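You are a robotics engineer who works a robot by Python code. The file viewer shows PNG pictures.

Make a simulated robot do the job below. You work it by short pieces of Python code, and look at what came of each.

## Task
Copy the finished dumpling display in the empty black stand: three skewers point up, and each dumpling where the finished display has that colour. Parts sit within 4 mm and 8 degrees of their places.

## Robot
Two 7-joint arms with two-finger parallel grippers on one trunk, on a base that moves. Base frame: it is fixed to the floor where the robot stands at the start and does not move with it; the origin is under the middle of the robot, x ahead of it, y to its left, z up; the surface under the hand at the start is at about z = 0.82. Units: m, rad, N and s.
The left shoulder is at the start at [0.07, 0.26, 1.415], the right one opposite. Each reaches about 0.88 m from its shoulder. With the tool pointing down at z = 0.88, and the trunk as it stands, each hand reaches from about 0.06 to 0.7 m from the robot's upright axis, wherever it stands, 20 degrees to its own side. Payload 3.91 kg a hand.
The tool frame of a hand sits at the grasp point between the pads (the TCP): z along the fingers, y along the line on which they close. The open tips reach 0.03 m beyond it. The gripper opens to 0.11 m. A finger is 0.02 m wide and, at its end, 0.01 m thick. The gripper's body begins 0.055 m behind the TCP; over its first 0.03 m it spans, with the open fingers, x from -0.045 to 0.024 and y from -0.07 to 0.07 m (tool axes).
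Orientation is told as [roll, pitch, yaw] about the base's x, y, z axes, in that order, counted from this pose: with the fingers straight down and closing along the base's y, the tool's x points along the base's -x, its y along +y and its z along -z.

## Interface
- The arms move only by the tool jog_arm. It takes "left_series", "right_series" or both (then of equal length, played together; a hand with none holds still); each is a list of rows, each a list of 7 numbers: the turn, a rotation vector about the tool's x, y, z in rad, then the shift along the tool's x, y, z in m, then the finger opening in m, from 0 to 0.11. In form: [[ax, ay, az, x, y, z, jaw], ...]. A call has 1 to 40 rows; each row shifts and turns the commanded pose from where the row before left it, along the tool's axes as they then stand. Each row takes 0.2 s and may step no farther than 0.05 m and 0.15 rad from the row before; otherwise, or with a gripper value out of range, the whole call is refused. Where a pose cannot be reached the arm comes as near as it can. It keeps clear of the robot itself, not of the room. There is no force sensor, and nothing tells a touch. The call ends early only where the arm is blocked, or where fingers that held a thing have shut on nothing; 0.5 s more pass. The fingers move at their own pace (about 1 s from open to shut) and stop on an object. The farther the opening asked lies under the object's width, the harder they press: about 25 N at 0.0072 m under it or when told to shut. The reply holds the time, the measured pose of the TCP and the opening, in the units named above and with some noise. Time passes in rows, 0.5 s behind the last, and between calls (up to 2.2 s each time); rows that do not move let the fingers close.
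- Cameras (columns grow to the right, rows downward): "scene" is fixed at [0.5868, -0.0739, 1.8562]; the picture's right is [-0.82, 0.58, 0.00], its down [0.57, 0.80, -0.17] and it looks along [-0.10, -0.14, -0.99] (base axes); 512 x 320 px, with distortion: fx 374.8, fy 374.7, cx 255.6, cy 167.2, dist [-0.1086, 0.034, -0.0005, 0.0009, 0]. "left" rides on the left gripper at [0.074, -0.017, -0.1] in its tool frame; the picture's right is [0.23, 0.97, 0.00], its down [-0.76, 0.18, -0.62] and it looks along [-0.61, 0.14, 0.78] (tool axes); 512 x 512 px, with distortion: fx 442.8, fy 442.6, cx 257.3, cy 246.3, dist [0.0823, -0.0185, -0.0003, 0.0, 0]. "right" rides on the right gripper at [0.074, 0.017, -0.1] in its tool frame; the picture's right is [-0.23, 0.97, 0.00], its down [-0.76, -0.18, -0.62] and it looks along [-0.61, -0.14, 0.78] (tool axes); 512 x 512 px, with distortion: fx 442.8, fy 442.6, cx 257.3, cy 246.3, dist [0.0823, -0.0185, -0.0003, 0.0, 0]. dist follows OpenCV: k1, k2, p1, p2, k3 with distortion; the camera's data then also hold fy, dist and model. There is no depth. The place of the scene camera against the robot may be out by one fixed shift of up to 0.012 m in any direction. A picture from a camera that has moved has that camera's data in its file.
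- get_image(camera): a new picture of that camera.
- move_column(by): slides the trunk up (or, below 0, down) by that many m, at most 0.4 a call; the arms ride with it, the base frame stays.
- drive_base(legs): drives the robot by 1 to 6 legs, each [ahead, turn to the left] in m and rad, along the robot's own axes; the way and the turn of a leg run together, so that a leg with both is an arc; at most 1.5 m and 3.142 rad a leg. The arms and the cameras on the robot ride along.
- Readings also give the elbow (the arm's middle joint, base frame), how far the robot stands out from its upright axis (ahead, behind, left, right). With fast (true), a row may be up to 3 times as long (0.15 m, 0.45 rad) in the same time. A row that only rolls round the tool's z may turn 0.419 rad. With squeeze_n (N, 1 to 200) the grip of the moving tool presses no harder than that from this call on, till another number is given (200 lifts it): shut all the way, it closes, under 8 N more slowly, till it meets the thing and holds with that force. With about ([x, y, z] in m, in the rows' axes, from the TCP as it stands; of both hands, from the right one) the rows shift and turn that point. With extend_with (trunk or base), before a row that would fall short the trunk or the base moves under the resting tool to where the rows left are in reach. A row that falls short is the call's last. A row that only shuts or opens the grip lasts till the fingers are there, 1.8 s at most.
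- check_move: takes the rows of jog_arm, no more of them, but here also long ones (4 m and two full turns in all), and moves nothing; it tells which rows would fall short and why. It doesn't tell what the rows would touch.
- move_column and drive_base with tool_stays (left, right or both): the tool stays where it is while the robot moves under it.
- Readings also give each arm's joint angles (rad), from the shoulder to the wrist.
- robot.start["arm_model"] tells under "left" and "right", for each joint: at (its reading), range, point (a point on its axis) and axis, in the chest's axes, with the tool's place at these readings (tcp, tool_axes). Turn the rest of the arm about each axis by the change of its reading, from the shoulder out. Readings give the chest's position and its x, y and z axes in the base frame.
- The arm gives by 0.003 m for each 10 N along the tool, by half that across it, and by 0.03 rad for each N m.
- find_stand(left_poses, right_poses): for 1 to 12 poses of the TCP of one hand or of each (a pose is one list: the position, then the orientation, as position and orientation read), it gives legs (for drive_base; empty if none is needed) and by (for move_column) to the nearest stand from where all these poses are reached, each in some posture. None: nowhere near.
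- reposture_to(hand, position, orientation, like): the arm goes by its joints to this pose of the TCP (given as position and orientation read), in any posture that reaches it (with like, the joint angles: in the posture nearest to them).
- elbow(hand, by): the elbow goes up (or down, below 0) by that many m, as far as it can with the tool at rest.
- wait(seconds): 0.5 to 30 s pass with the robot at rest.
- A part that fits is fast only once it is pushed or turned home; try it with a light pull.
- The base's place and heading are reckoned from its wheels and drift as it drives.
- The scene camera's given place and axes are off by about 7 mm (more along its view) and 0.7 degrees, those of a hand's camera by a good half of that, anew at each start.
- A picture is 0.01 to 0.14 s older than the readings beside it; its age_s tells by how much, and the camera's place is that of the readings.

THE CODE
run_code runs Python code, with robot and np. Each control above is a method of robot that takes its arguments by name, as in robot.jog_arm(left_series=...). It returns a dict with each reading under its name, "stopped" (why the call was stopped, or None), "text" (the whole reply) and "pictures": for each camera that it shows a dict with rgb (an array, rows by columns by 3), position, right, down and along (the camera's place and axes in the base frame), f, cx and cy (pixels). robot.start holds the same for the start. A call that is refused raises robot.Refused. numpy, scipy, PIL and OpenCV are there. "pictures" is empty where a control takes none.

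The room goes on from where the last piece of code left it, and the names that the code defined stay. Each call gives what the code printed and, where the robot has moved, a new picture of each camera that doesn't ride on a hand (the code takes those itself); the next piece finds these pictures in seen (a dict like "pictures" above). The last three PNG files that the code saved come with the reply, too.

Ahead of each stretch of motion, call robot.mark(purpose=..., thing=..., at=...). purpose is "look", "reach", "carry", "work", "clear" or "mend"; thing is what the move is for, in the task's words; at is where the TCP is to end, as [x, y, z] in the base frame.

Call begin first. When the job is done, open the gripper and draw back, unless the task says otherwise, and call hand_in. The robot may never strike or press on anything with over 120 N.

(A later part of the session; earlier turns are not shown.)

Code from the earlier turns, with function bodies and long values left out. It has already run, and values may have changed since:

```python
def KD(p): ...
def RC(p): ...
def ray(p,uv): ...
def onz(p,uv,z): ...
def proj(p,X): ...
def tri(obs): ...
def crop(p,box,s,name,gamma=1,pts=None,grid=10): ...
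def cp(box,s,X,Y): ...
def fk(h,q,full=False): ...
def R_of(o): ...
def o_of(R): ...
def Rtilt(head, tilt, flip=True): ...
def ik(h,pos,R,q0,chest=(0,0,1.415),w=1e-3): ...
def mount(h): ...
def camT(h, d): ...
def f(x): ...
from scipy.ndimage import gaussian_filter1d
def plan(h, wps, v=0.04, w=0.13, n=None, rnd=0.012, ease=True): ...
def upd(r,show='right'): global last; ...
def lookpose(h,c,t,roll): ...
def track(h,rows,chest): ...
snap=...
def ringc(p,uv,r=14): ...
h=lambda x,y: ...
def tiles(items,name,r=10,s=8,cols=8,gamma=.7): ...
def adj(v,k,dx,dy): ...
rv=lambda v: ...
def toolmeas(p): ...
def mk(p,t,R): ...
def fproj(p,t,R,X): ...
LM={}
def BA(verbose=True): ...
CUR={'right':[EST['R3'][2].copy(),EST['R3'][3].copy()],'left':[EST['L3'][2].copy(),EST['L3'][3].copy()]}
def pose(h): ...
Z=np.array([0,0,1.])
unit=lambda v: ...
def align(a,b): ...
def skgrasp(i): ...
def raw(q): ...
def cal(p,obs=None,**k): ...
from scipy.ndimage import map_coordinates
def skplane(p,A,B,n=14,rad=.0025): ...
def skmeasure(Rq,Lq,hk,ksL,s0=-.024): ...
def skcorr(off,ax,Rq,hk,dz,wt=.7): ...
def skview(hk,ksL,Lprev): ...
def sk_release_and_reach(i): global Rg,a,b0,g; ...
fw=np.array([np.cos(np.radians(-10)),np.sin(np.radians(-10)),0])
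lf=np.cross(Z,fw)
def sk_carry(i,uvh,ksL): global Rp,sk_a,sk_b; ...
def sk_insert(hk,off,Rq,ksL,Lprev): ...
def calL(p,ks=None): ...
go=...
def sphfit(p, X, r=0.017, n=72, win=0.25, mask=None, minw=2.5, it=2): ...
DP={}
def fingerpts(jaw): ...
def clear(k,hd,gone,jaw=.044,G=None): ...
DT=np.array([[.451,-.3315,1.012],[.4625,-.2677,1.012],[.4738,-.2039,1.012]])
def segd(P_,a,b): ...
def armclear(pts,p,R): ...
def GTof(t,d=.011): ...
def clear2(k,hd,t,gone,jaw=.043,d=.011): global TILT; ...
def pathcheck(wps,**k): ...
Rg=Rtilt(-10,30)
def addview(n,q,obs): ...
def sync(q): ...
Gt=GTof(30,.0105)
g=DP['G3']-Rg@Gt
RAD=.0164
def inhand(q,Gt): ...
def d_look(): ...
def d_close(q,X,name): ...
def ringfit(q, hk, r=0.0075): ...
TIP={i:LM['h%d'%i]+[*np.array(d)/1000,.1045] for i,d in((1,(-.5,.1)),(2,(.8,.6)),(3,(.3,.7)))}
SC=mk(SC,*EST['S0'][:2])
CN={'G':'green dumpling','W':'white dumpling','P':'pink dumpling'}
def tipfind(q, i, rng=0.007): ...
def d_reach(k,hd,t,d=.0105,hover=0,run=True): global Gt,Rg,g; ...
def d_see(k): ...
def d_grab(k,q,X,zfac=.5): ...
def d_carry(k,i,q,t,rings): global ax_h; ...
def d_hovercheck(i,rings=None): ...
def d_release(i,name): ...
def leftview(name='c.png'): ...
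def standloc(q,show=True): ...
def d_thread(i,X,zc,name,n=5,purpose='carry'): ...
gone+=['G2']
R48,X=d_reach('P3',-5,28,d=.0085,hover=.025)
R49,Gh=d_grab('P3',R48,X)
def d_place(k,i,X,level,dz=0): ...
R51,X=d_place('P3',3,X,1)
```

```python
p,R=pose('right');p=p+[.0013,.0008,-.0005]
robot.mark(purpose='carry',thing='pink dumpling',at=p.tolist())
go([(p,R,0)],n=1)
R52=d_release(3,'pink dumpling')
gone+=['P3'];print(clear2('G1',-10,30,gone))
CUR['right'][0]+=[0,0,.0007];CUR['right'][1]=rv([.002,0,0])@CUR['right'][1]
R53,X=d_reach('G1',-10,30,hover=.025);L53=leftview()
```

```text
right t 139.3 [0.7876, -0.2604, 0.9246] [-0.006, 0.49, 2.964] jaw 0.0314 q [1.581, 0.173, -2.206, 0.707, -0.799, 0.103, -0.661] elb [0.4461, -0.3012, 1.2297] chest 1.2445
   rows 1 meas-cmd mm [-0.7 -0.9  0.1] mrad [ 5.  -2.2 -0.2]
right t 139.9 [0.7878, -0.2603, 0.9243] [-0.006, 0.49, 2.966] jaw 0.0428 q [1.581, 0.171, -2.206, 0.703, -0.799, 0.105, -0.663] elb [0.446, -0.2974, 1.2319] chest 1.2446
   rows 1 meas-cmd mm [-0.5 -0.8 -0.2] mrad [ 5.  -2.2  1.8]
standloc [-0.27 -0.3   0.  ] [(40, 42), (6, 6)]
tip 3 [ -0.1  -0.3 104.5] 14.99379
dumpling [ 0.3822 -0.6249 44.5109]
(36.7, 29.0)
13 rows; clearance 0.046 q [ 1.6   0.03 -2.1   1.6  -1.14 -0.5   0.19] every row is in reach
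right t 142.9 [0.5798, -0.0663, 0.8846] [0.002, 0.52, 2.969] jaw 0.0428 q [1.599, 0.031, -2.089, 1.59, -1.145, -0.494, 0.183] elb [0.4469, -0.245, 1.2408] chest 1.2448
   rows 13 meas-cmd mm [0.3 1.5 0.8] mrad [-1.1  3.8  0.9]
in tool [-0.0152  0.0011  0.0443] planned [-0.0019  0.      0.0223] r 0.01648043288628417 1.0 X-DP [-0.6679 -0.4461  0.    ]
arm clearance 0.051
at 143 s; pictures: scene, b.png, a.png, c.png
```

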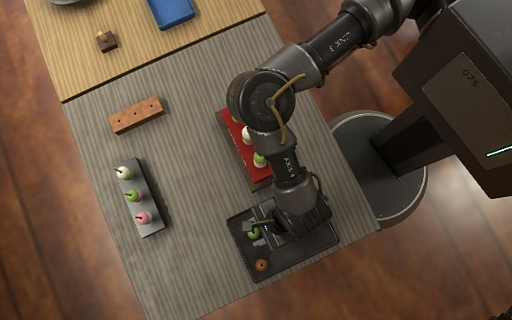

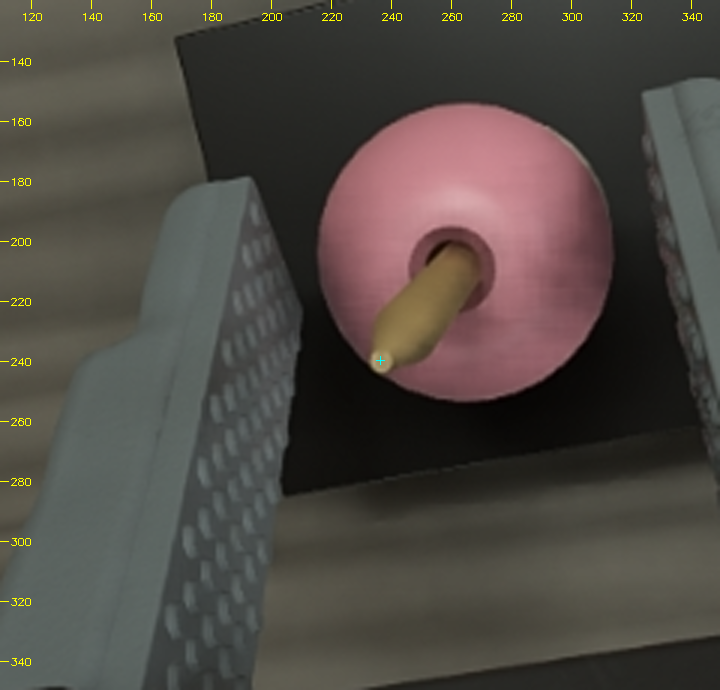

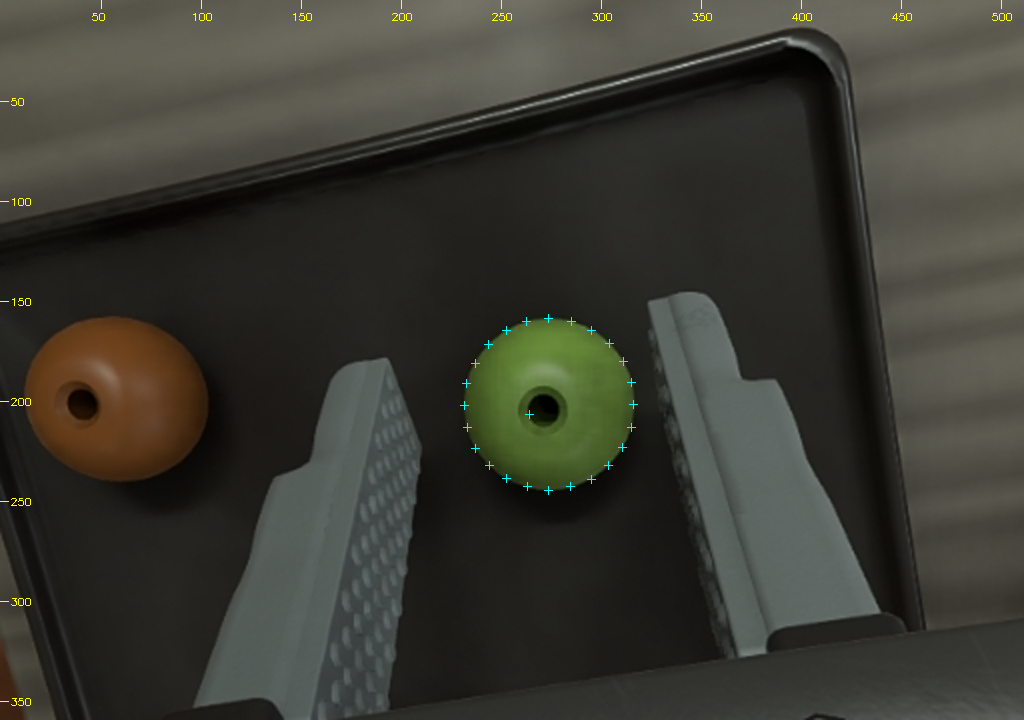

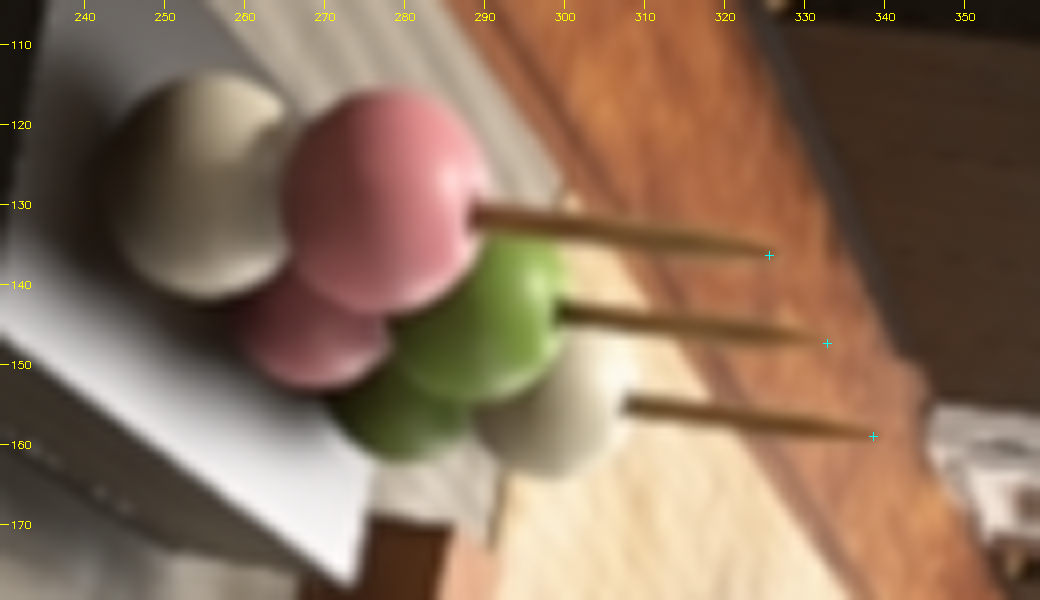

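```python
TIP[3]+=[.0005,0,0]
R54,Gh=d_grab('G1',R53,X)
R55,X=d_carry('G1',3,R54,30,None)
```

```text
right t 145.4 [0.5774, -0.0693, 0.8575] [0.002, 0.52, 2.971] jaw 0.0307 q [1.548, 0.028, -2.112, 1.555, -1.107, -0.529, 0.154] elb [0.4495, -0.2406, 1.2183] chest 1.2447
   rows 6 meas-cmd mm [-1.3 -0.4 -0.9] mrad [-1.1  3.8  2.9]
in hand [-0.0008  0.0003  0.0214] planned [-0.0019  0.      0.0223] 0.79 [ 0.5875 -0.0715  0.8388]
13 rows; clearance 0.049 q [ 1.73  0.23 -2.16  0.86 -0.89  0.07 -0.64] every row is in reach
right t 148.5 [0.7862, -0.2572, 1.0008] [0.001, 0.526, 2.969] jaw 0.0306 q [1.721, 0.236, -2.135, 0.871, -0.904, 0.038, -0.644] elb [0.4427, -0.3249, 1.2848] chest 1.2443
   rows 13 meas-cmd mm [-1.5  2.5 -2.9] mrad [-1.3 -2.2  1.4]
standloc [-0.37  0.07  0.  ] [(44, 51)]
in hand [-0.001   0.0001  0.0217] tip - centre mm [  1.3471  -2.1214 -18.1989]
at 149 s; pictures: scene, c.png, a.png, b.png
```

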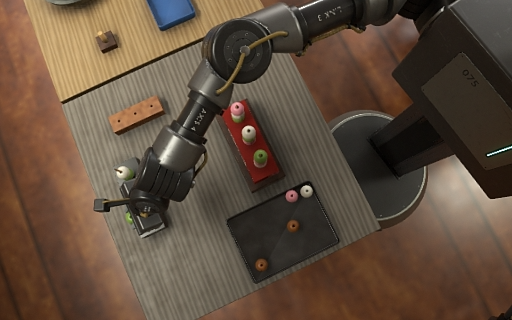

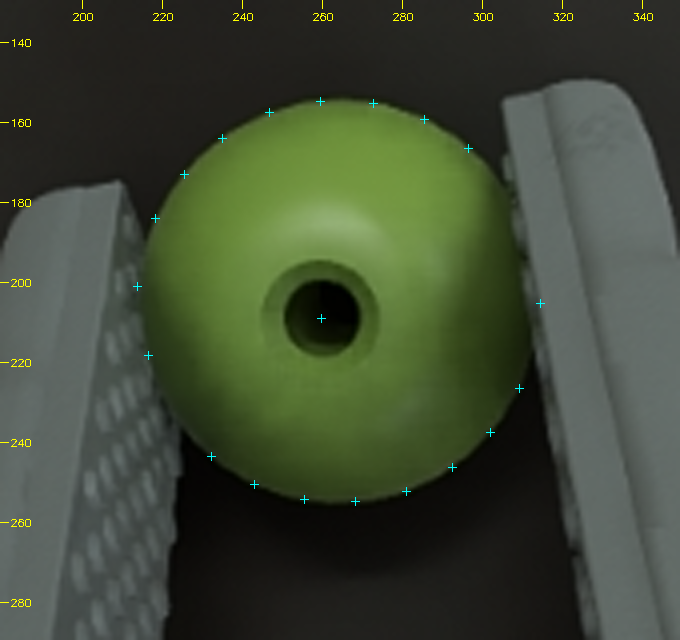

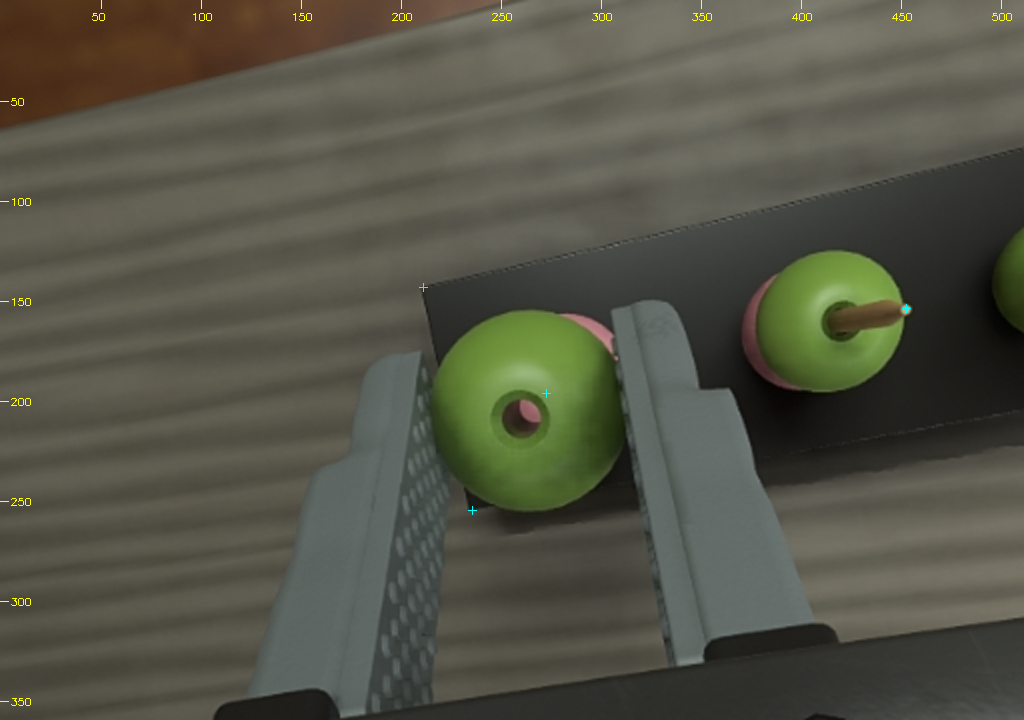

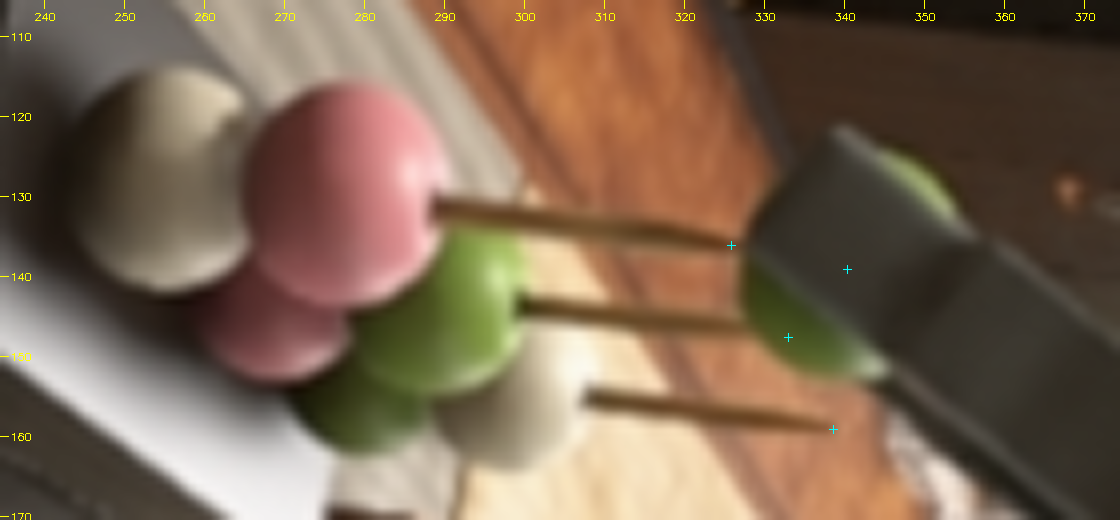

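```python
_dt=d_thread
def d_thread(i,X,zc,name,n=5): return _dt(i,X,zc,name,n=7 if np.linalg.norm((TIP[i]-X)[:2])>.0015 else n)
R56,X=d_place('G1',3,X,2)
```

```text
right t 150.3 [0.7891, -0.262, 0.9698] [-0.001, 0.526, 2.968] jaw 0.0306 q [1.662, 0.225, -2.143, 0.826, -0.86, 0.026, -0.658] elb [0.4471, -0.3195, 1.2614] chest 1.2443
   rows 7 meas-cmd mm [ 0.4 -0.3 -0.7] mrad [ 0.4 -2.5  1.4]
standloc [-0.51  0.09  0.  ] [(47, 48)]
in hand [-0.0008  0.0003  0.0213] tip - centre mm [-1.0136  1.2767 12.8032]
right t 151.2 [0.787, -0.2602, 0.9509] [-0.001, 0.526, 2.968] jaw 0.0306 q [1.632, 0.222, -2.143, 0.817, -0.838, 0.012, -0.658] elb [0.4467, -0.3189, 1.2517] chest 1.2443
   rows 3 meas-cmd mm [-0.7  0.3 -1.9] mrad [ 0.4 -2.5  1.4]
standloc [-0.48  0.09  0.  ] [(45, 46)]
in hand [-0.0007  0.0003  0.0212] tip - centre mm [ 0.4522 -0.1118 30.6407]
place error mm [ 0.2478 -0.1882 -0.1407]
at 151 s; pictures: scene, a.png, b.png
```

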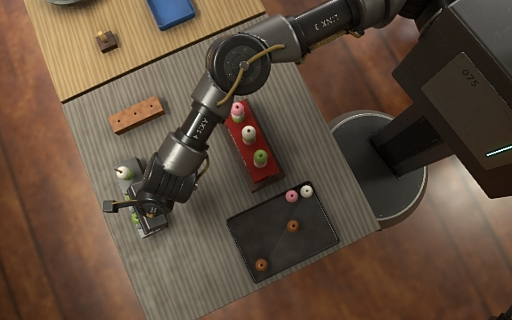

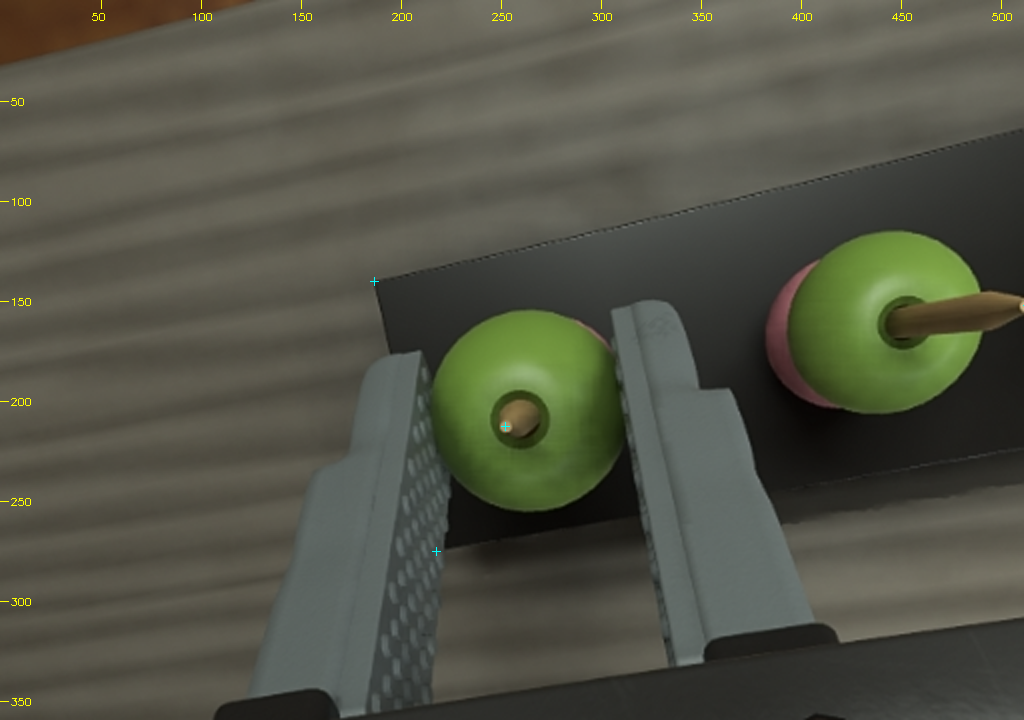

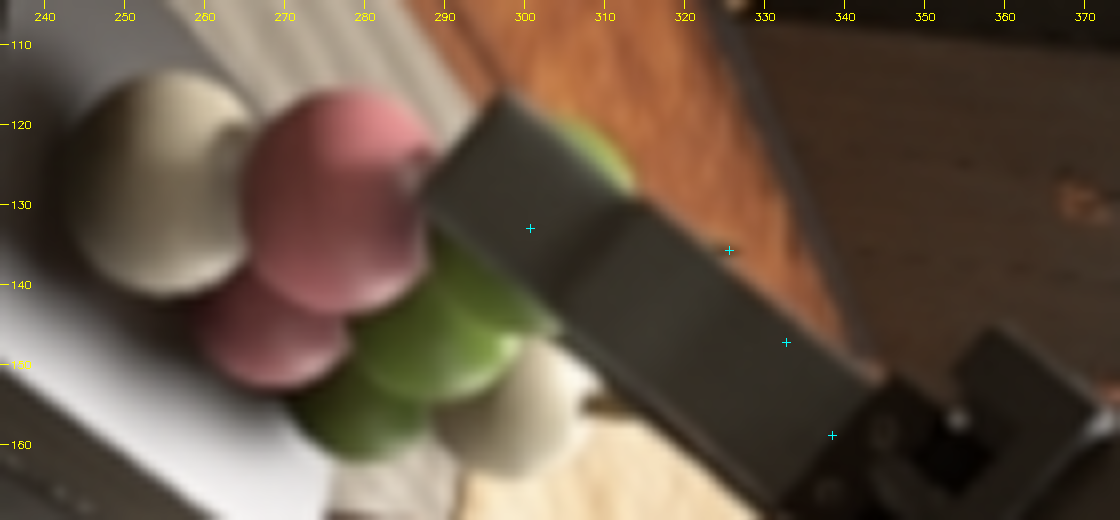

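```python
L=L53;im=L['rgb'].astype(float).mean(2)
edge=onz(R53,[h(860,140),h(890,360),h(925,625)],.8305)@lf;print('outer edge',edge, 'G1 there',(DP['G1']+[-.00067,-.00045,0])@lf)
for v in(272,285,300,315):
    us=np.arange(145,166,.1);pr=map_coordinates(im,[np.full_like(us,v),us],order=1);u=us[gaussian_filter1d(pr,6,order=1).argmax()]
    d=ray(L,(u,v))[0];t=(edge.mean()+.002-L['position']@lf)/(d@lf);print(u,v,L['position']+d*t)
c,al,U,fr=sphfit(L,DP['G1'],RAD,mask=lambda u:u[1]<300+u[0]*.12,win=.15);t=((DP['G1']@lf-.0005)-L['position']@lf)/(c@lf);print('G1',L['position']+c*t,np.sin(al)*t)
top=DP['G1'].copy();top[2]=.8385+.0147
crop(L,(90,250,175,335),10,'a.png',gamma=.7,pts=np.vstack([U,proj(L,top)]))
for k in('W1','P1'):
  for hd,t in((-10,24),(-20,24),(-10,28)):
    R=Rtilt(hd,t);p=DP[k]-R@GTof(t,.006);q,e,pts=ik('right',p,R,np.array([1.642,-0.237,-2.299,1.9,-1.285,-0.426,1.016]),np.array([0,0,1.245]));print(k,hd,t,q.round(2),round(e,4),armclear(pts,p,R),(p+R@[-.045,.07,-.055]).round(3),(p+R@[.024,.07,-.055]).round(3),((p+R@[.024,.07,-.055])@lf).round(3))
print('plinth',onz(SC,[(252,192),(285,175)],.869)@lf,'red',onz(SC,[(254,182),(278.5,170)],.908)@lf,DT[2]@lf)
```

```text
outer edge [-0.0314 -0.0318 -0.0312] G1 there 0.033328644746034655
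159.69999999999916 272 [ 0.6212 -0.1395  0.831 ]
157.0999999999993 285 [ 0.6067 -0.1369  0.8311]
153.8999999999995 300 [ 0.5899 -0.1339  0.831 ]
150.89999999999966 315 [ 0.5732 -0.131   0.8311]
G1 [ 0.5859 -0.0694  0.8386] 0.018217471594864205
W1 -10 24 [ 1.66 -0.17 -2.28  2.13 -1.23 -0.56  0.92] 0.0 0.072 [ 0.328 -0.133  0.896] [ 0.39  -0.144  0.924] -0.075
W1 -20 24 [ 1.66 -0.21 -2.27  2.09 -1.27 -0.47  1.09] 0.0 0.07 [ 0.319 -0.119  0.896] [ 0.378 -0.14   0.924] -0.072
W1 -10 28 [ 1.65 -0.24 -2.32  2.14 -1.3  -0.61  1.04] 0.0 0.078 [ 0.324 -0.133  0.891] [ 0.384 -0.143  0.923] -0.075
P1 -10 24 [ 1.68 -0.07 -2.29  2.04 -1.13 -0.54  0.7 ] 0.0 0.051 [ 0.368 -0.146  0.896] [ 0.43  -0.157  0.924] -0.08
P1 -20 24 [ 1.67 -0.11 -2.28  2.   -1.19 -0.46  0.89] 0.0 0.048 [ 0.359 -0.131  0.896] [ 0.419 -0.153  0.924] -0.078
P1 -10 28 [ 1.67 -0.13 -2.32  2.06 -1.19 -0.61  0.81] 0.0 0.054 [ 0.364 -0.146  0.891] [ 0.424 -0.156  0.923] -0.08
plinth [-0.0629 -0.0663] red [-0.08   -0.0812] -0.11852779426059762
at 151 s; pictures: a.png
```

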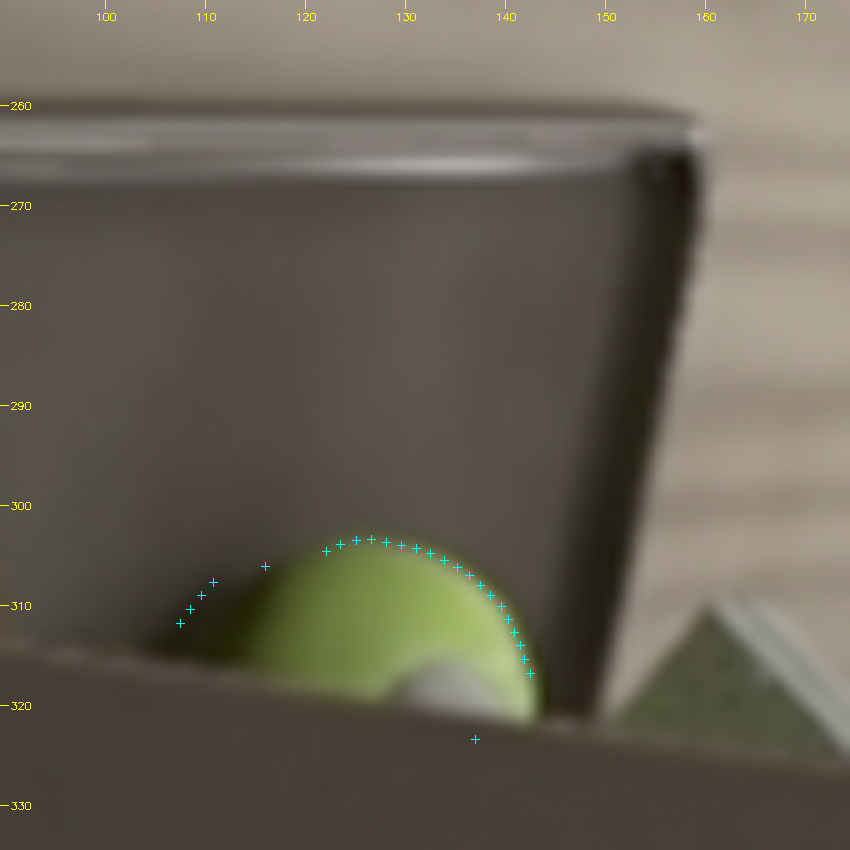

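```python
R57=d_release(3,'green dumpling')
def d_reach(k,hd,t,d=.0105,hover=0,run=True):
    global Gt,Rg,g
    p,R=pose('right');out=p-fw*.045+Z*.03
    Gt=GTof(t,d);Rg=Rtilt(hd,t);g=DP[k]-Rg@Gt
    wps=[(out,R,.043),(np.array([.64,-.10,.975]),Rtilt(-10+(hd+10)*.5,t),.043),(g+Z*(.055+hover*.5)+[.005,.005,0],Rg,.043),(g+Z*hover,Rg,.043)]
    cl,tx=pathcheck(wps,v=.035,rnd=.01)
    if not run: return
    assert cl>.02
    robot.mark(purpose='reach',thing=CN[k[0]],at=g.tolist())
    go(wps,v=.035,rnd=.01)
    return d_see(k)
R58,X=d_reach('W1',-12,26,d=.0062,hover=.012);L58=leftview()
```

```text
right t 151.7 [0.7872, -0.2601, 0.9507] [-0.001, 0.526, 2.968] jaw 0.0427 q [1.632, 0.22, -2.145, 0.813, -0.838, 0.012, -0.66] elb [0.445, -0.3168, 1.2529] chest 1.2443
   rows 1 meas-cmd mm [-0.5  0.4 -2.1] mrad [ 0.4 -2.5  1.4]
standloc [-0.4   0.07  0.  ] [(40, 46)]
tip 3 [  0.4  -0.4 104.5] 18.218355
dumpling [ 0.3666 -0.1935 72.613 ]
18 rows; clearance 0.024 q [ 1.59 -0.14 -2.16  2.15 -1.45 -0.57  1.01] every row is in reach
right t 155.8 [0.4031, -0.0736, 0.8761] [-0.003, 0.449, 2.931] jaw 0.0427 q [1.682, -0.209, -2.276, 2.154, -1.276, -0.548, 1.023] elb [0.4353, -0.1586, 1.2656] chest 1.2449
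   rows 18 meas-cmd mm [1.7 1.5 0.6] mrad [3.6 4.1 0.2]
in tool [-0.0102  0.0009  0.0361] planned [-0.005   0.      0.0254] r 0.016455010509462575 1.0 X-DP [0.7092 1.029  0.    ]
arm clearance 0.076
at 156 s; pictures: scene, b.png, a.png, c.png
```

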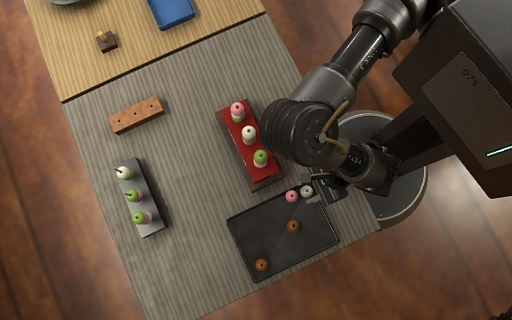

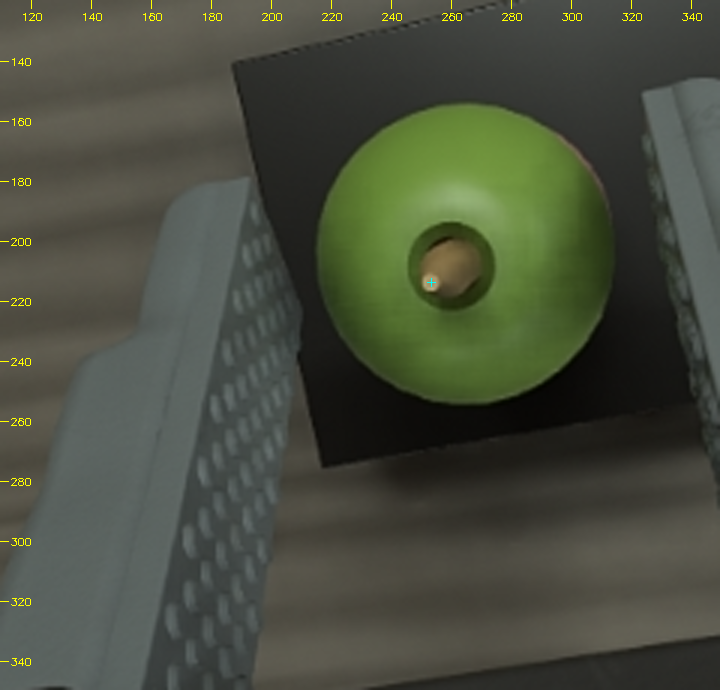

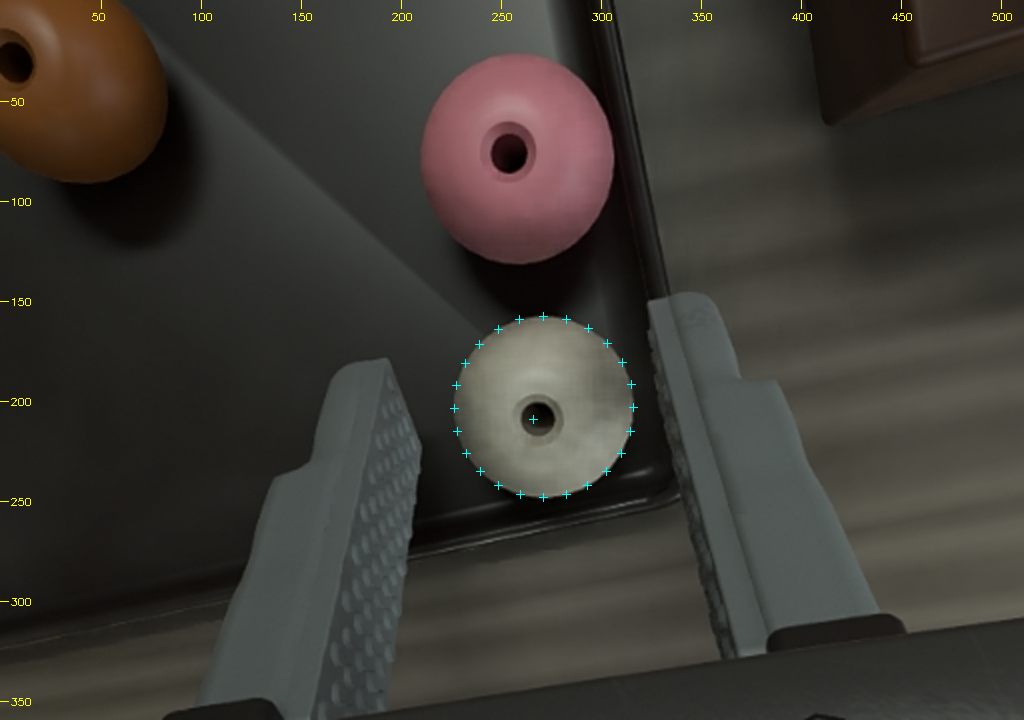

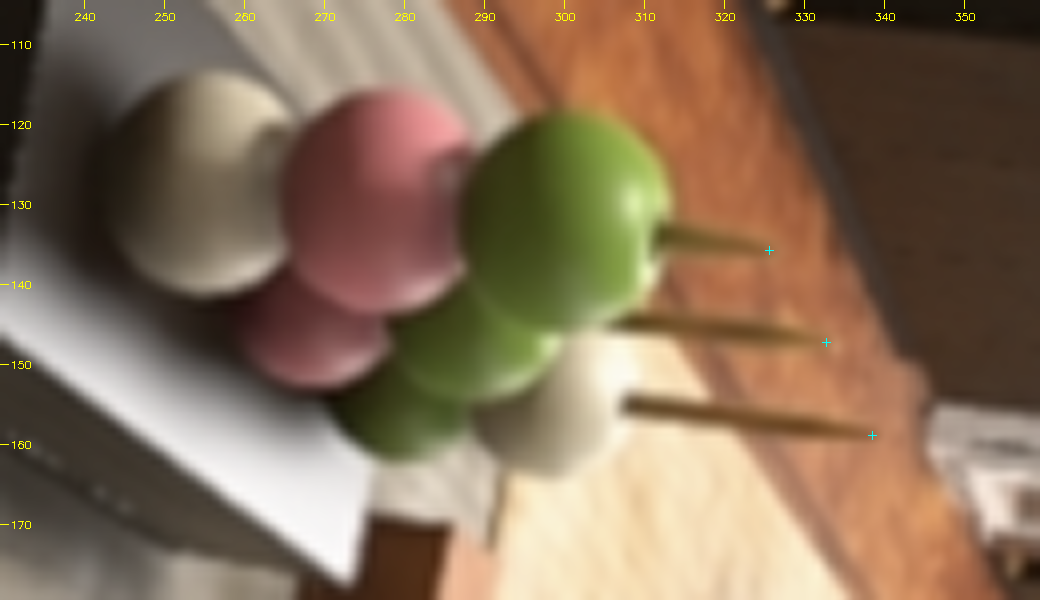

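```python
def d_grab_shallow(k,q,X):
    p,R=pose('right');d=X-(q['t']+q['R']@Gt)
    robot.mark(purpose='reach',thing=CN[k[0]],at=(p+d).tolist())
    go([(p+d*[.7,.7,1],R,.043)],n=3)
    q=cal(snap('right'));G2,U,fr,X=inhand(q,Gt);print('before closing',G2,'planned',Gt,X)
    if G2[0]<-.0063 or G2[2]>.0267 or abs(G2[1])>.0025: 
        d_look();raise RuntimeError('off the pad')
    r=go([],post=[0.],sq=8);assert .029<r['right_grip_width']<.034
    return d_look()
R59,Gh=d_grab_shallow('W1',R58,X)
```

```text
right t 156.9 [0.4015, -0.0731, 0.8636] [-0.003, 0.449, 2.931] jaw 0.0427 q [1.651, -0.213, -2.292, 2.128, -1.271, -0.569, 1.011] elb [0.4355, -0.158, 1.2526] chest 1.2449
   rows 3 meas-cmd mm [0.3 2.7 0.1] mrad [3.6 4.1 0.2]
before closing [-0.0043  0.0017  0.0254] planned [-0.005   0.      0.0254] [ 0.408  -0.0763  0.8388]
right t 158.1 [0.4017, -0.073, 0.8632] [-0.003, 0.449, 2.931] jaw 0.0317 q [1.649, -0.213, -2.292, 2.126, -1.271, -0.569, 1.007] elb [0.4327, -0.1611, 1.2538] chest 1.2449
   rows 1 meas-cmd mm [ 0.5  2.8 -0.3] mrad [3.6 4.1 0.2]
in hand [-0.0042  0.0002  0.0251] planned [-0.005   0.      0.0254] 0.85 [ 0.4084 -0.0747  0.8388]
at 158 s; pictures: scene, c.png
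```

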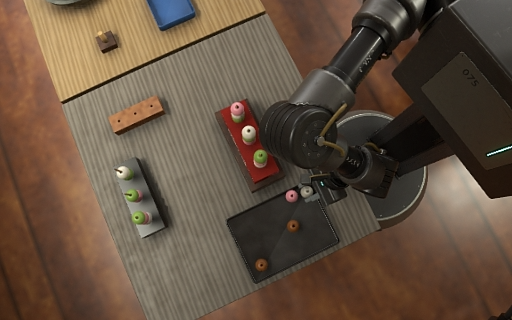

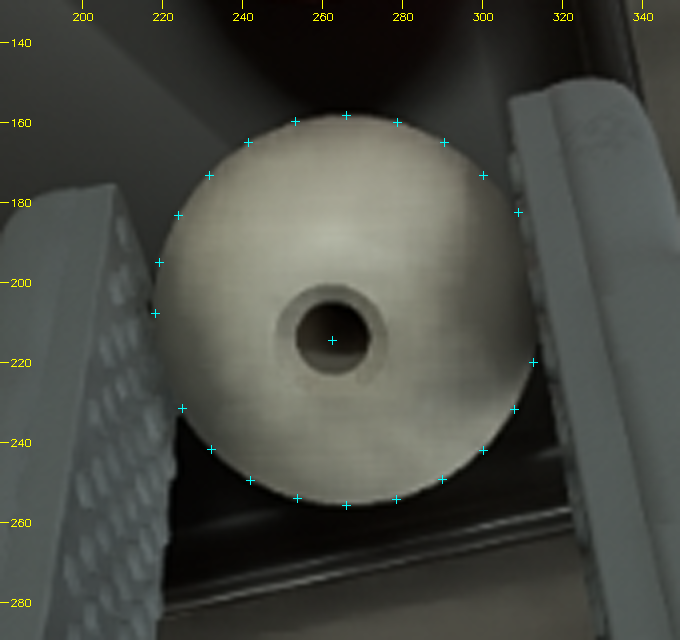

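```python
def d_carry(k,i,q,t,rings=None):
    p,R=pose('right')
    Rp=Rtilt(-10,t);Rp=align(Rp@(R.T@Z),Z)@Rp
    ph=TIP[i]+Z*.022-Rp@Gh
    wps=[(p+Z*.05,R,0),(np.array([.60,-.07,.975]),Rp,0),(ph-fw*.075+lf*.05+Z*.008,Rp,0),(ph-fw*.015+Z*.008,Rp,0),(ph,Rp,0)]
    cl,tx=pathcheck(wps,v=.035,rnd=.008);assert cl>.015
    robot.mark(purpose='carry',thing=CN[k[0]],at=ph.tolist())
    go(wps,v=.035,rnd=.008)
    return d_hovercheck(i)
CUR['right'][0]+=[0,.0007,0]
R60,X=d_carry('W1',2,R59,26)
```

```text
19 rows; clearance 0.036 q [ 1.8   0.27 -2.42  0.86 -0.76  0.3  -0.58] every row is in reach
right t 162.4 [0.7799, -0.3216, 1.0094] [-0.004, 0.451, 2.967] jaw 0.0317 q [1.754, 0.298, -2.238, 0.819, -0.88, 0.215, -0.712] elb [0.4375, -0.3465, 1.2952] chest 1.2457
   rows 19 meas-cmd mm [-1.5  1.4 -0.7] mrad [4.  2.1 1.7]
standloc [ 0.22 -0.41  0.  ] [(48, 60), (32, 47)]
in hand [-0.0045  0.0001  0.0255] tip - centre mm [  0.1765  -0.8984 -20.5467]
at 162 s; pictures: scene, a.png, b.png
```

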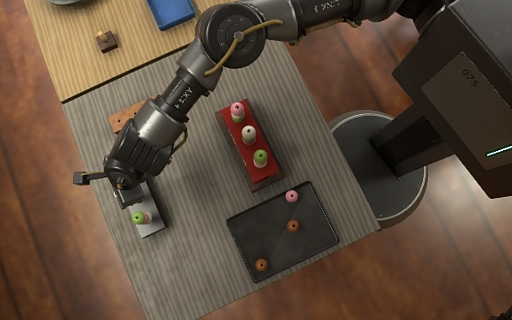

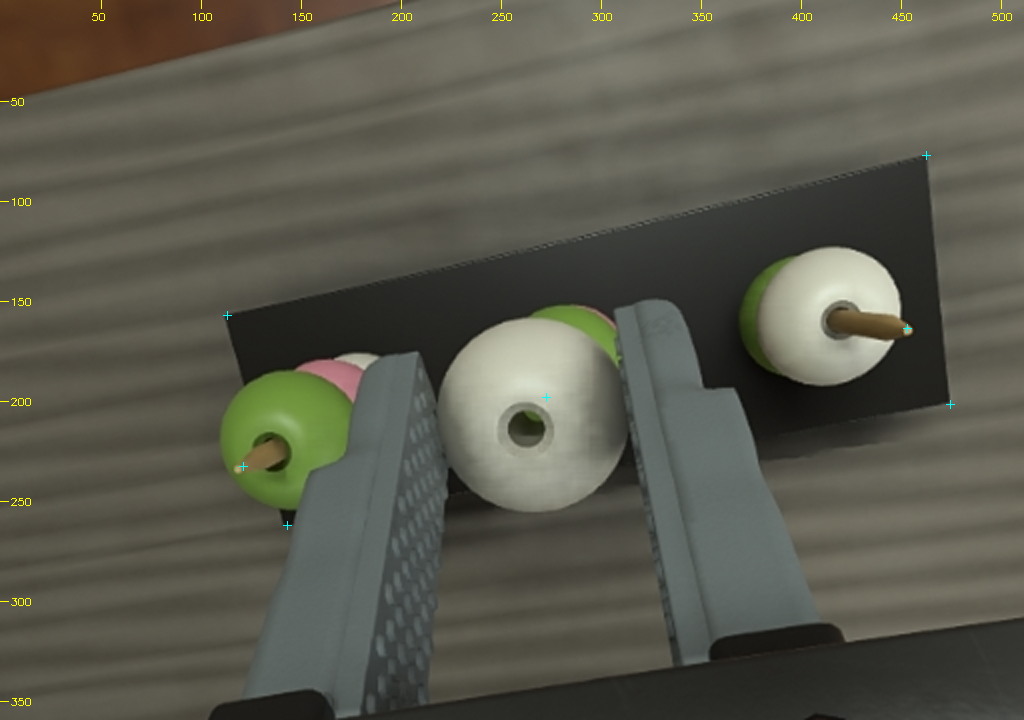

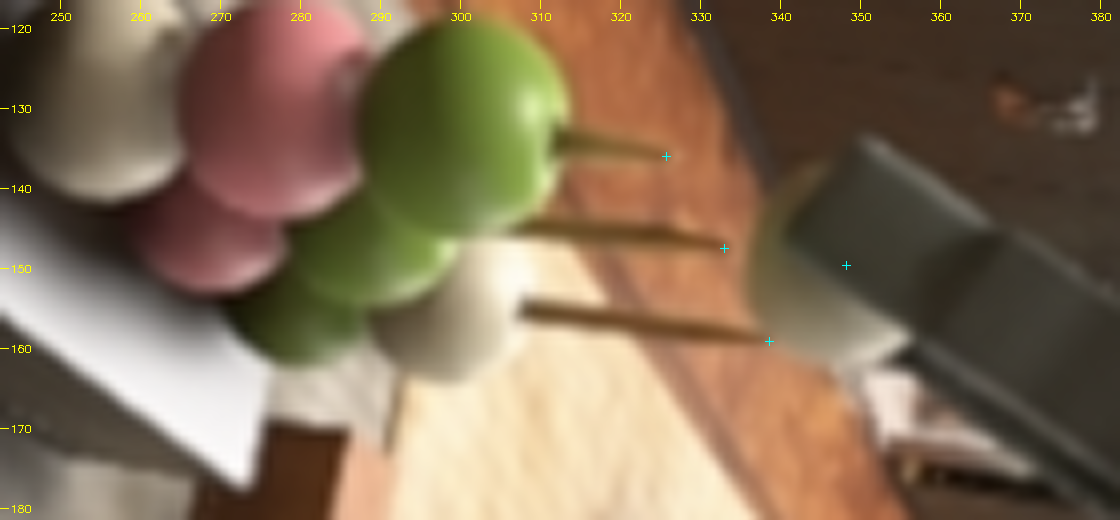

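```python
TIP[2]+=[.0004,0,0]
R61,X=d_place('W1',2,X,2,dz=-.0005)
```

```text
right t 163.8 [0.7808, -0.3236, 0.973] [-0.004, 0.454, 2.967] jaw 0.0317 q [1.693, 0.302, -2.234, 0.805, -0.834, 0.182, -0.71] elb [0.4397, -0.3463, 1.2728] chest 1.2457
   rows 5 meas-cmd mm [ 0.8  1.  -1.5] mrad [ 3.5 -0.8  1.7]
standloc [-0.46  0.48  0.  ] [(53, 60), (40, 45)]
in hand [-0.0044  0.0002  0.0253] tip - centre mm [ 1.6678  0.8662 15.0955]
right t 164.8 [0.7768, -0.3246, 0.9574] [-0.002, 0.454, 2.967] jaw 0.0317 q [1.667, 0.305, -2.231, 0.81, -0.817, 0.161, -0.707] elb [0.4359, -0.3499, 1.266] chest 1.2457
   rows 3 meas-cmd mm [-2.2  0.1 -1.1] mrad [ 1.7 -0.5  0.8]
standloc [-0.23 -0.12  0.  ] [(57, 63), (16, 18)]
in hand [-0.0042  0.0002  0.0251] tip - centre mm [ 4.1283  1.5263 30.8171]
place error mm [-0.9283 -0.5263  0.1829]
at 165 s; pictures: scene, a.png, b.png
```

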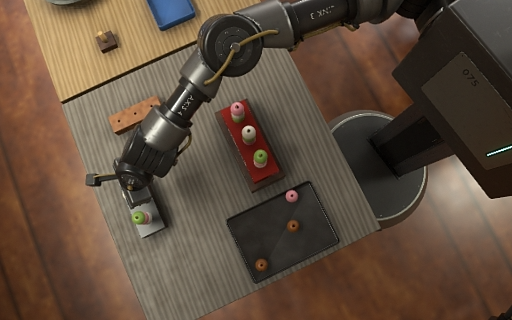

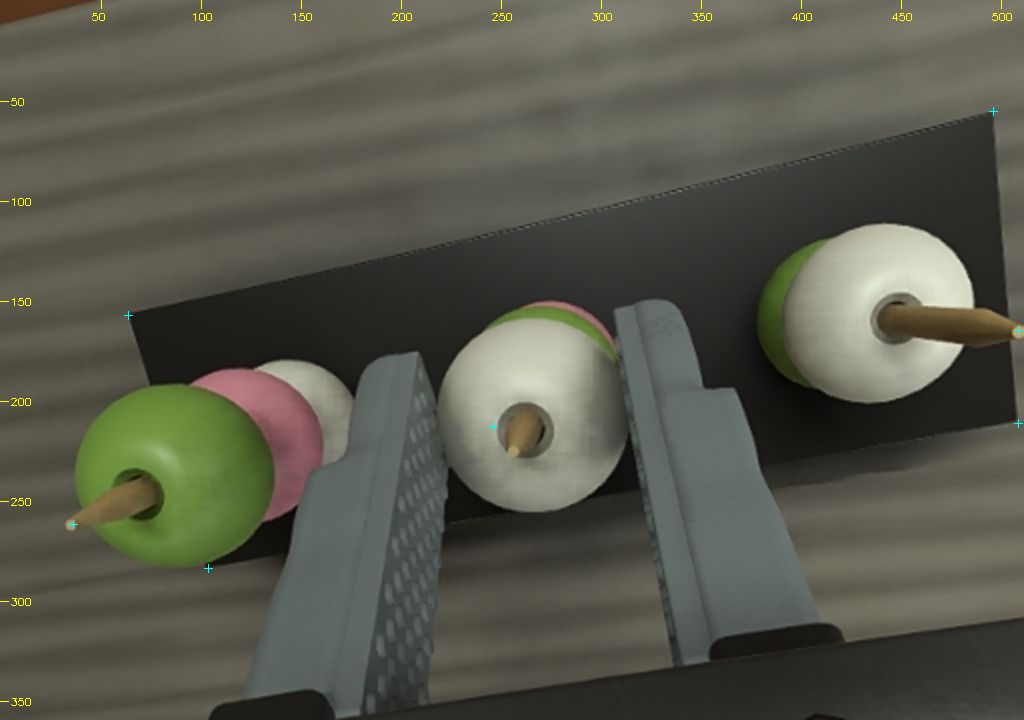

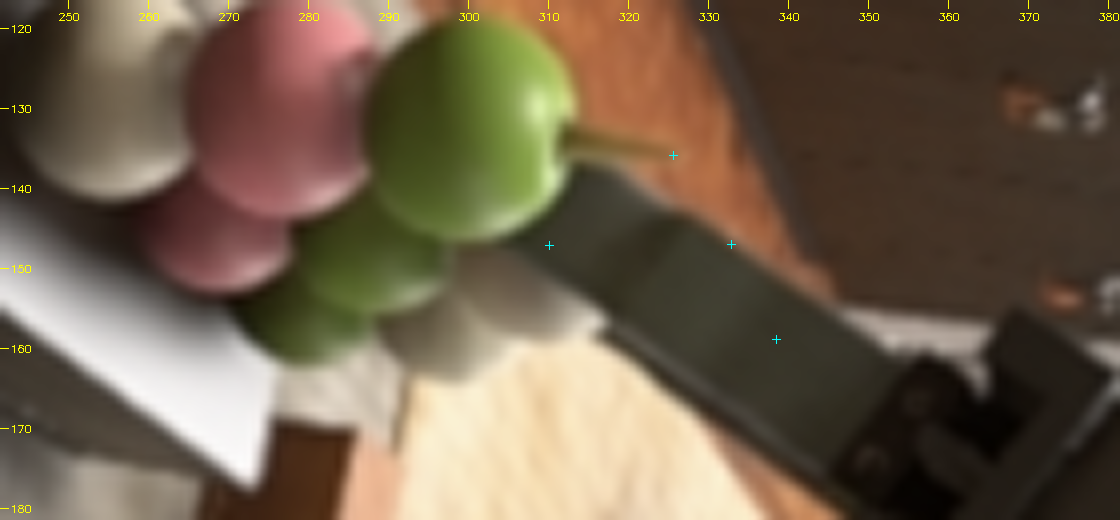

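```python
R62=d_release(2,'white dumpling')
R63,X=d_reach('P1',-14,26,d=.0062,hover=.012);L63=leftview()
```

```text
right t 165.6 [0.7772, -0.3244, 0.9578] [-0.002, 0.454, 2.967] jaw 0.0429 q [1.669, 0.305, -2.231, 0.808, -0.817, 0.162, -0.709] elb [0.4381, -0.3486, 1.2637] chest 1.2457
   rows 1 meas-cmd mm [-1.8  0.3 -0.7] mrad [ 1.7 -0.5  0.8]
standloc [ 0.08 -0.25  0.  ] [(55, 63), (19, 20)]
tip 2 [ -0.5  -0.5 104.5] 15.751953
dumpling [-0.6768 -0.6559 72.9427]
18 rows; clearance 0.019 q [ 1.61 -0.04 -2.16  2.05 -1.35 -0.56  0.82] every row is in reach
Traceback (most recent call last):
  File "code70", line 3, in <module>
    R63,X=d_reach('P1',-14,26,d=.0062,hover=.012);L63=leftview()
          ~~~~~~~^^^^^^^^^^^^^^^^^^^^^^^^^^^^^^^^
  File "code66", line 10, in d_reach
    assert cl>.02
           ^^^^^^
AssertionError
at 166 s; pictures: scene, b.png
```

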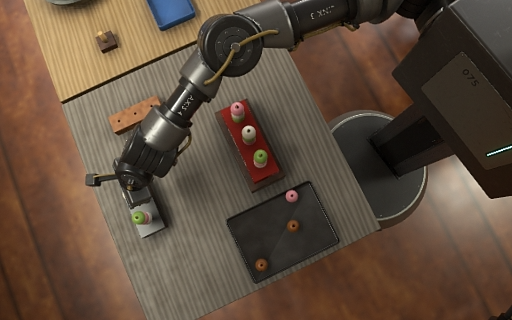

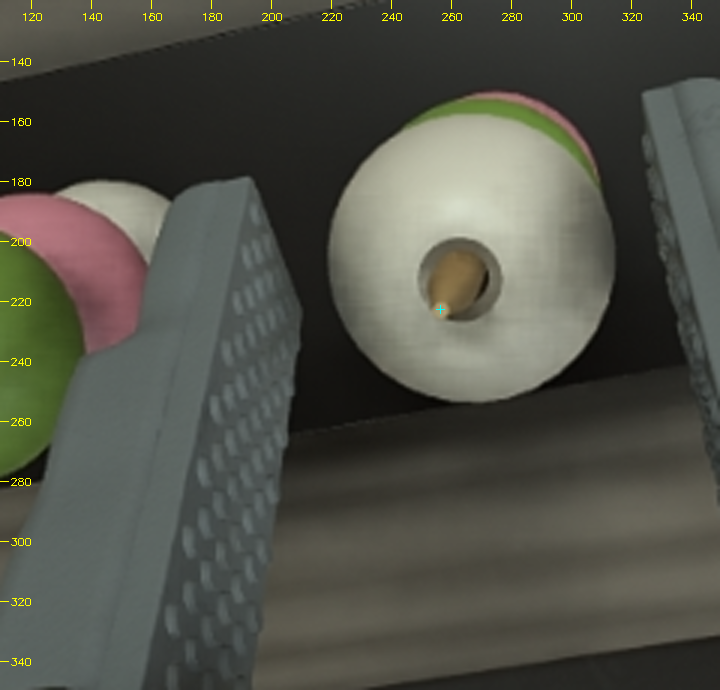

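```python
p,R=pose('right');out=p-fw*.05+Z*.035
wps=[(out,R,.043),(np.array([.63,-.06,.98]),Rg,.043),(g+Z*.06+[.006,.012,0],Rg,.043),(g+Z*.012,Rg,.043)]
cl,tx=pathcheck(wps,v=.035,rnd=.01);assert cl>.02
robot.mark(purpose='reach',thing='pink dumpling',at=g.tolist())
go(wps,v=.035,rnd=.01)
R63,X=d_see('P1');L63=leftview()
```

```text
19 rows; clearance 0.042 q [ 1.61 -0.04 -2.16  2.05 -1.36 -0.56  0.82] every row is in reach
right t 169.9 [0.4416, -0.0875, 0.8766] [-0.003, 0.458, 2.899] jaw 0.0429 q [1.684, -0.103, -2.262, 2.059, -1.229, -0.532, 0.848] elb [0.4458, -0.1978, 1.2676] chest 1.2454
   rows 19 meas-cmd mm [-0.3  0.2  1.1] mrad [ 1.6 -4.7  3.1]
in tool [-0.0105  0.0008  0.0365] planned [-0.005   0.      0.0254] r 0.016439280836950367 1.0 X-DP [-0.4577 -0.444   0.    ]
arm clearance 0.052
at 170 s; pictures: scene, a.png, c.png
```

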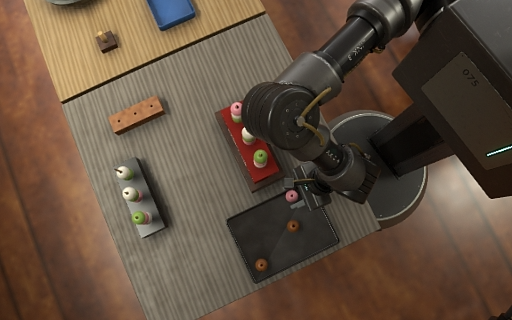

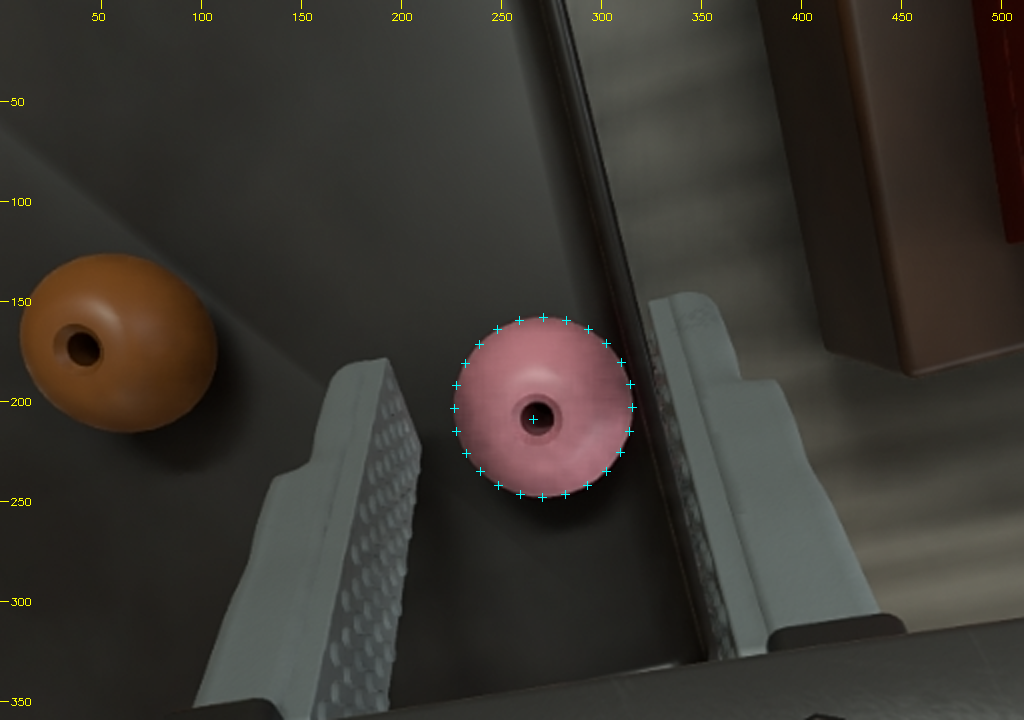

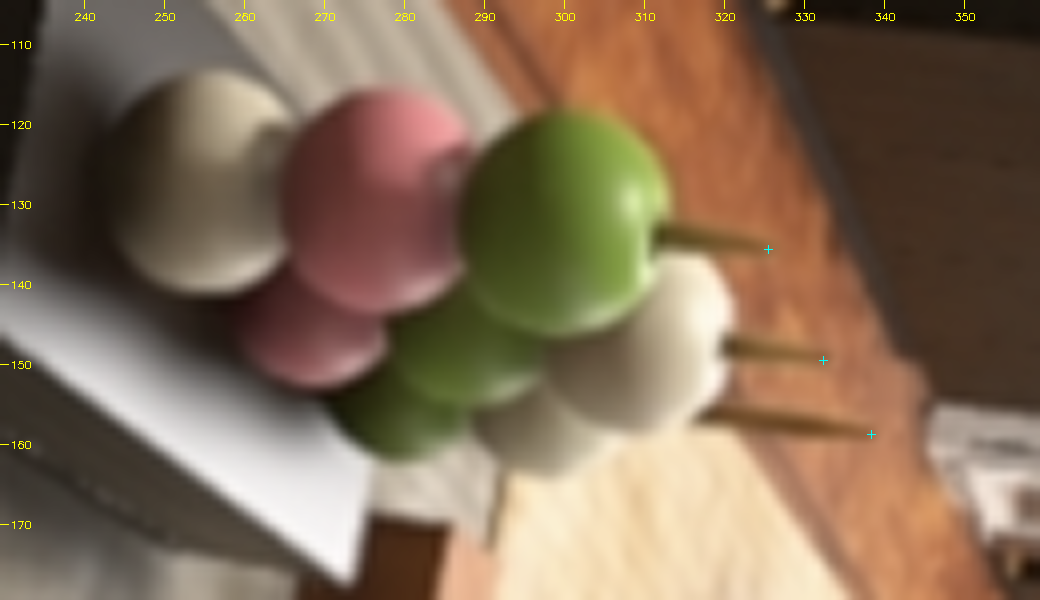

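```python
R64,Gh=d_grab_shallow('P1',R63,X)
R65,X=d_carry('P1',1,R64,26)
```

```text
right t 170.8 [0.4424, -0.0868, 0.862] [-0.001, 0.458, 2.9] jaw 0.0429 q [1.651, -0.103, -2.279, 2.035, -1.22, -0.559, 0.833] elb [0.4442, -0.1993, 1.2526] chest 1.2454
   rows 3 meas-cmd mm [ 0.6  1.4 -1. ] mrad [-0.1 -4.3  3.2]
before closing [-0.0039 -0.0005  0.0239] planned [-0.005   0.      0.0254] [ 0.4489 -0.0887  0.8387]
right t 176.0 [0.4408, -0.0879, 0.8617] [0.003, 0.459, 2.901] jaw 0.0339 q [1.653, -0.106, -2.278, 2.037, -1.223, -0.553, 0.836] elb [0.4442, -0.197, 1.2547] chest 1.2454
   rows 1 meas-cmd mm [-1.   0.3 -1.3] mrad [-3.9 -4.4  2.4]
in hand [-0.0041 -0.0008  0.0242] planned [-0.005   0.      0.0254] 0.93 [ 0.4481 -0.0892  0.8389]
20 rows; clearance 0.029 q [ 1.81  0.39 -2.42  0.9  -0.73  0.3  -0.67] every row is in reach
right t 185.6 [0.769, -0.3883, 1.0079] [0.0, 0.455, 2.966] jaw 0.0312 q [1.756, 0.433, -2.187, 0.852, -0.892, 0.185, -0.829] elb [0.4227, -0.3957, 1.2917] chest 1.2442
   rows 20 meas-cmd mm [-0.3  0.8 -1.2] mrad [-0.2 -1.2 -1.1]
standloc [-0.49  0.12  0.  ] [(60, 63), (21, 22)]
in hand [-0.004   0.0002  0.0247] tip - centre mm [  0.3907   0.2346 -20.5223]
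at 186 s; pictures: scene, c.png, a.png, b.png
```

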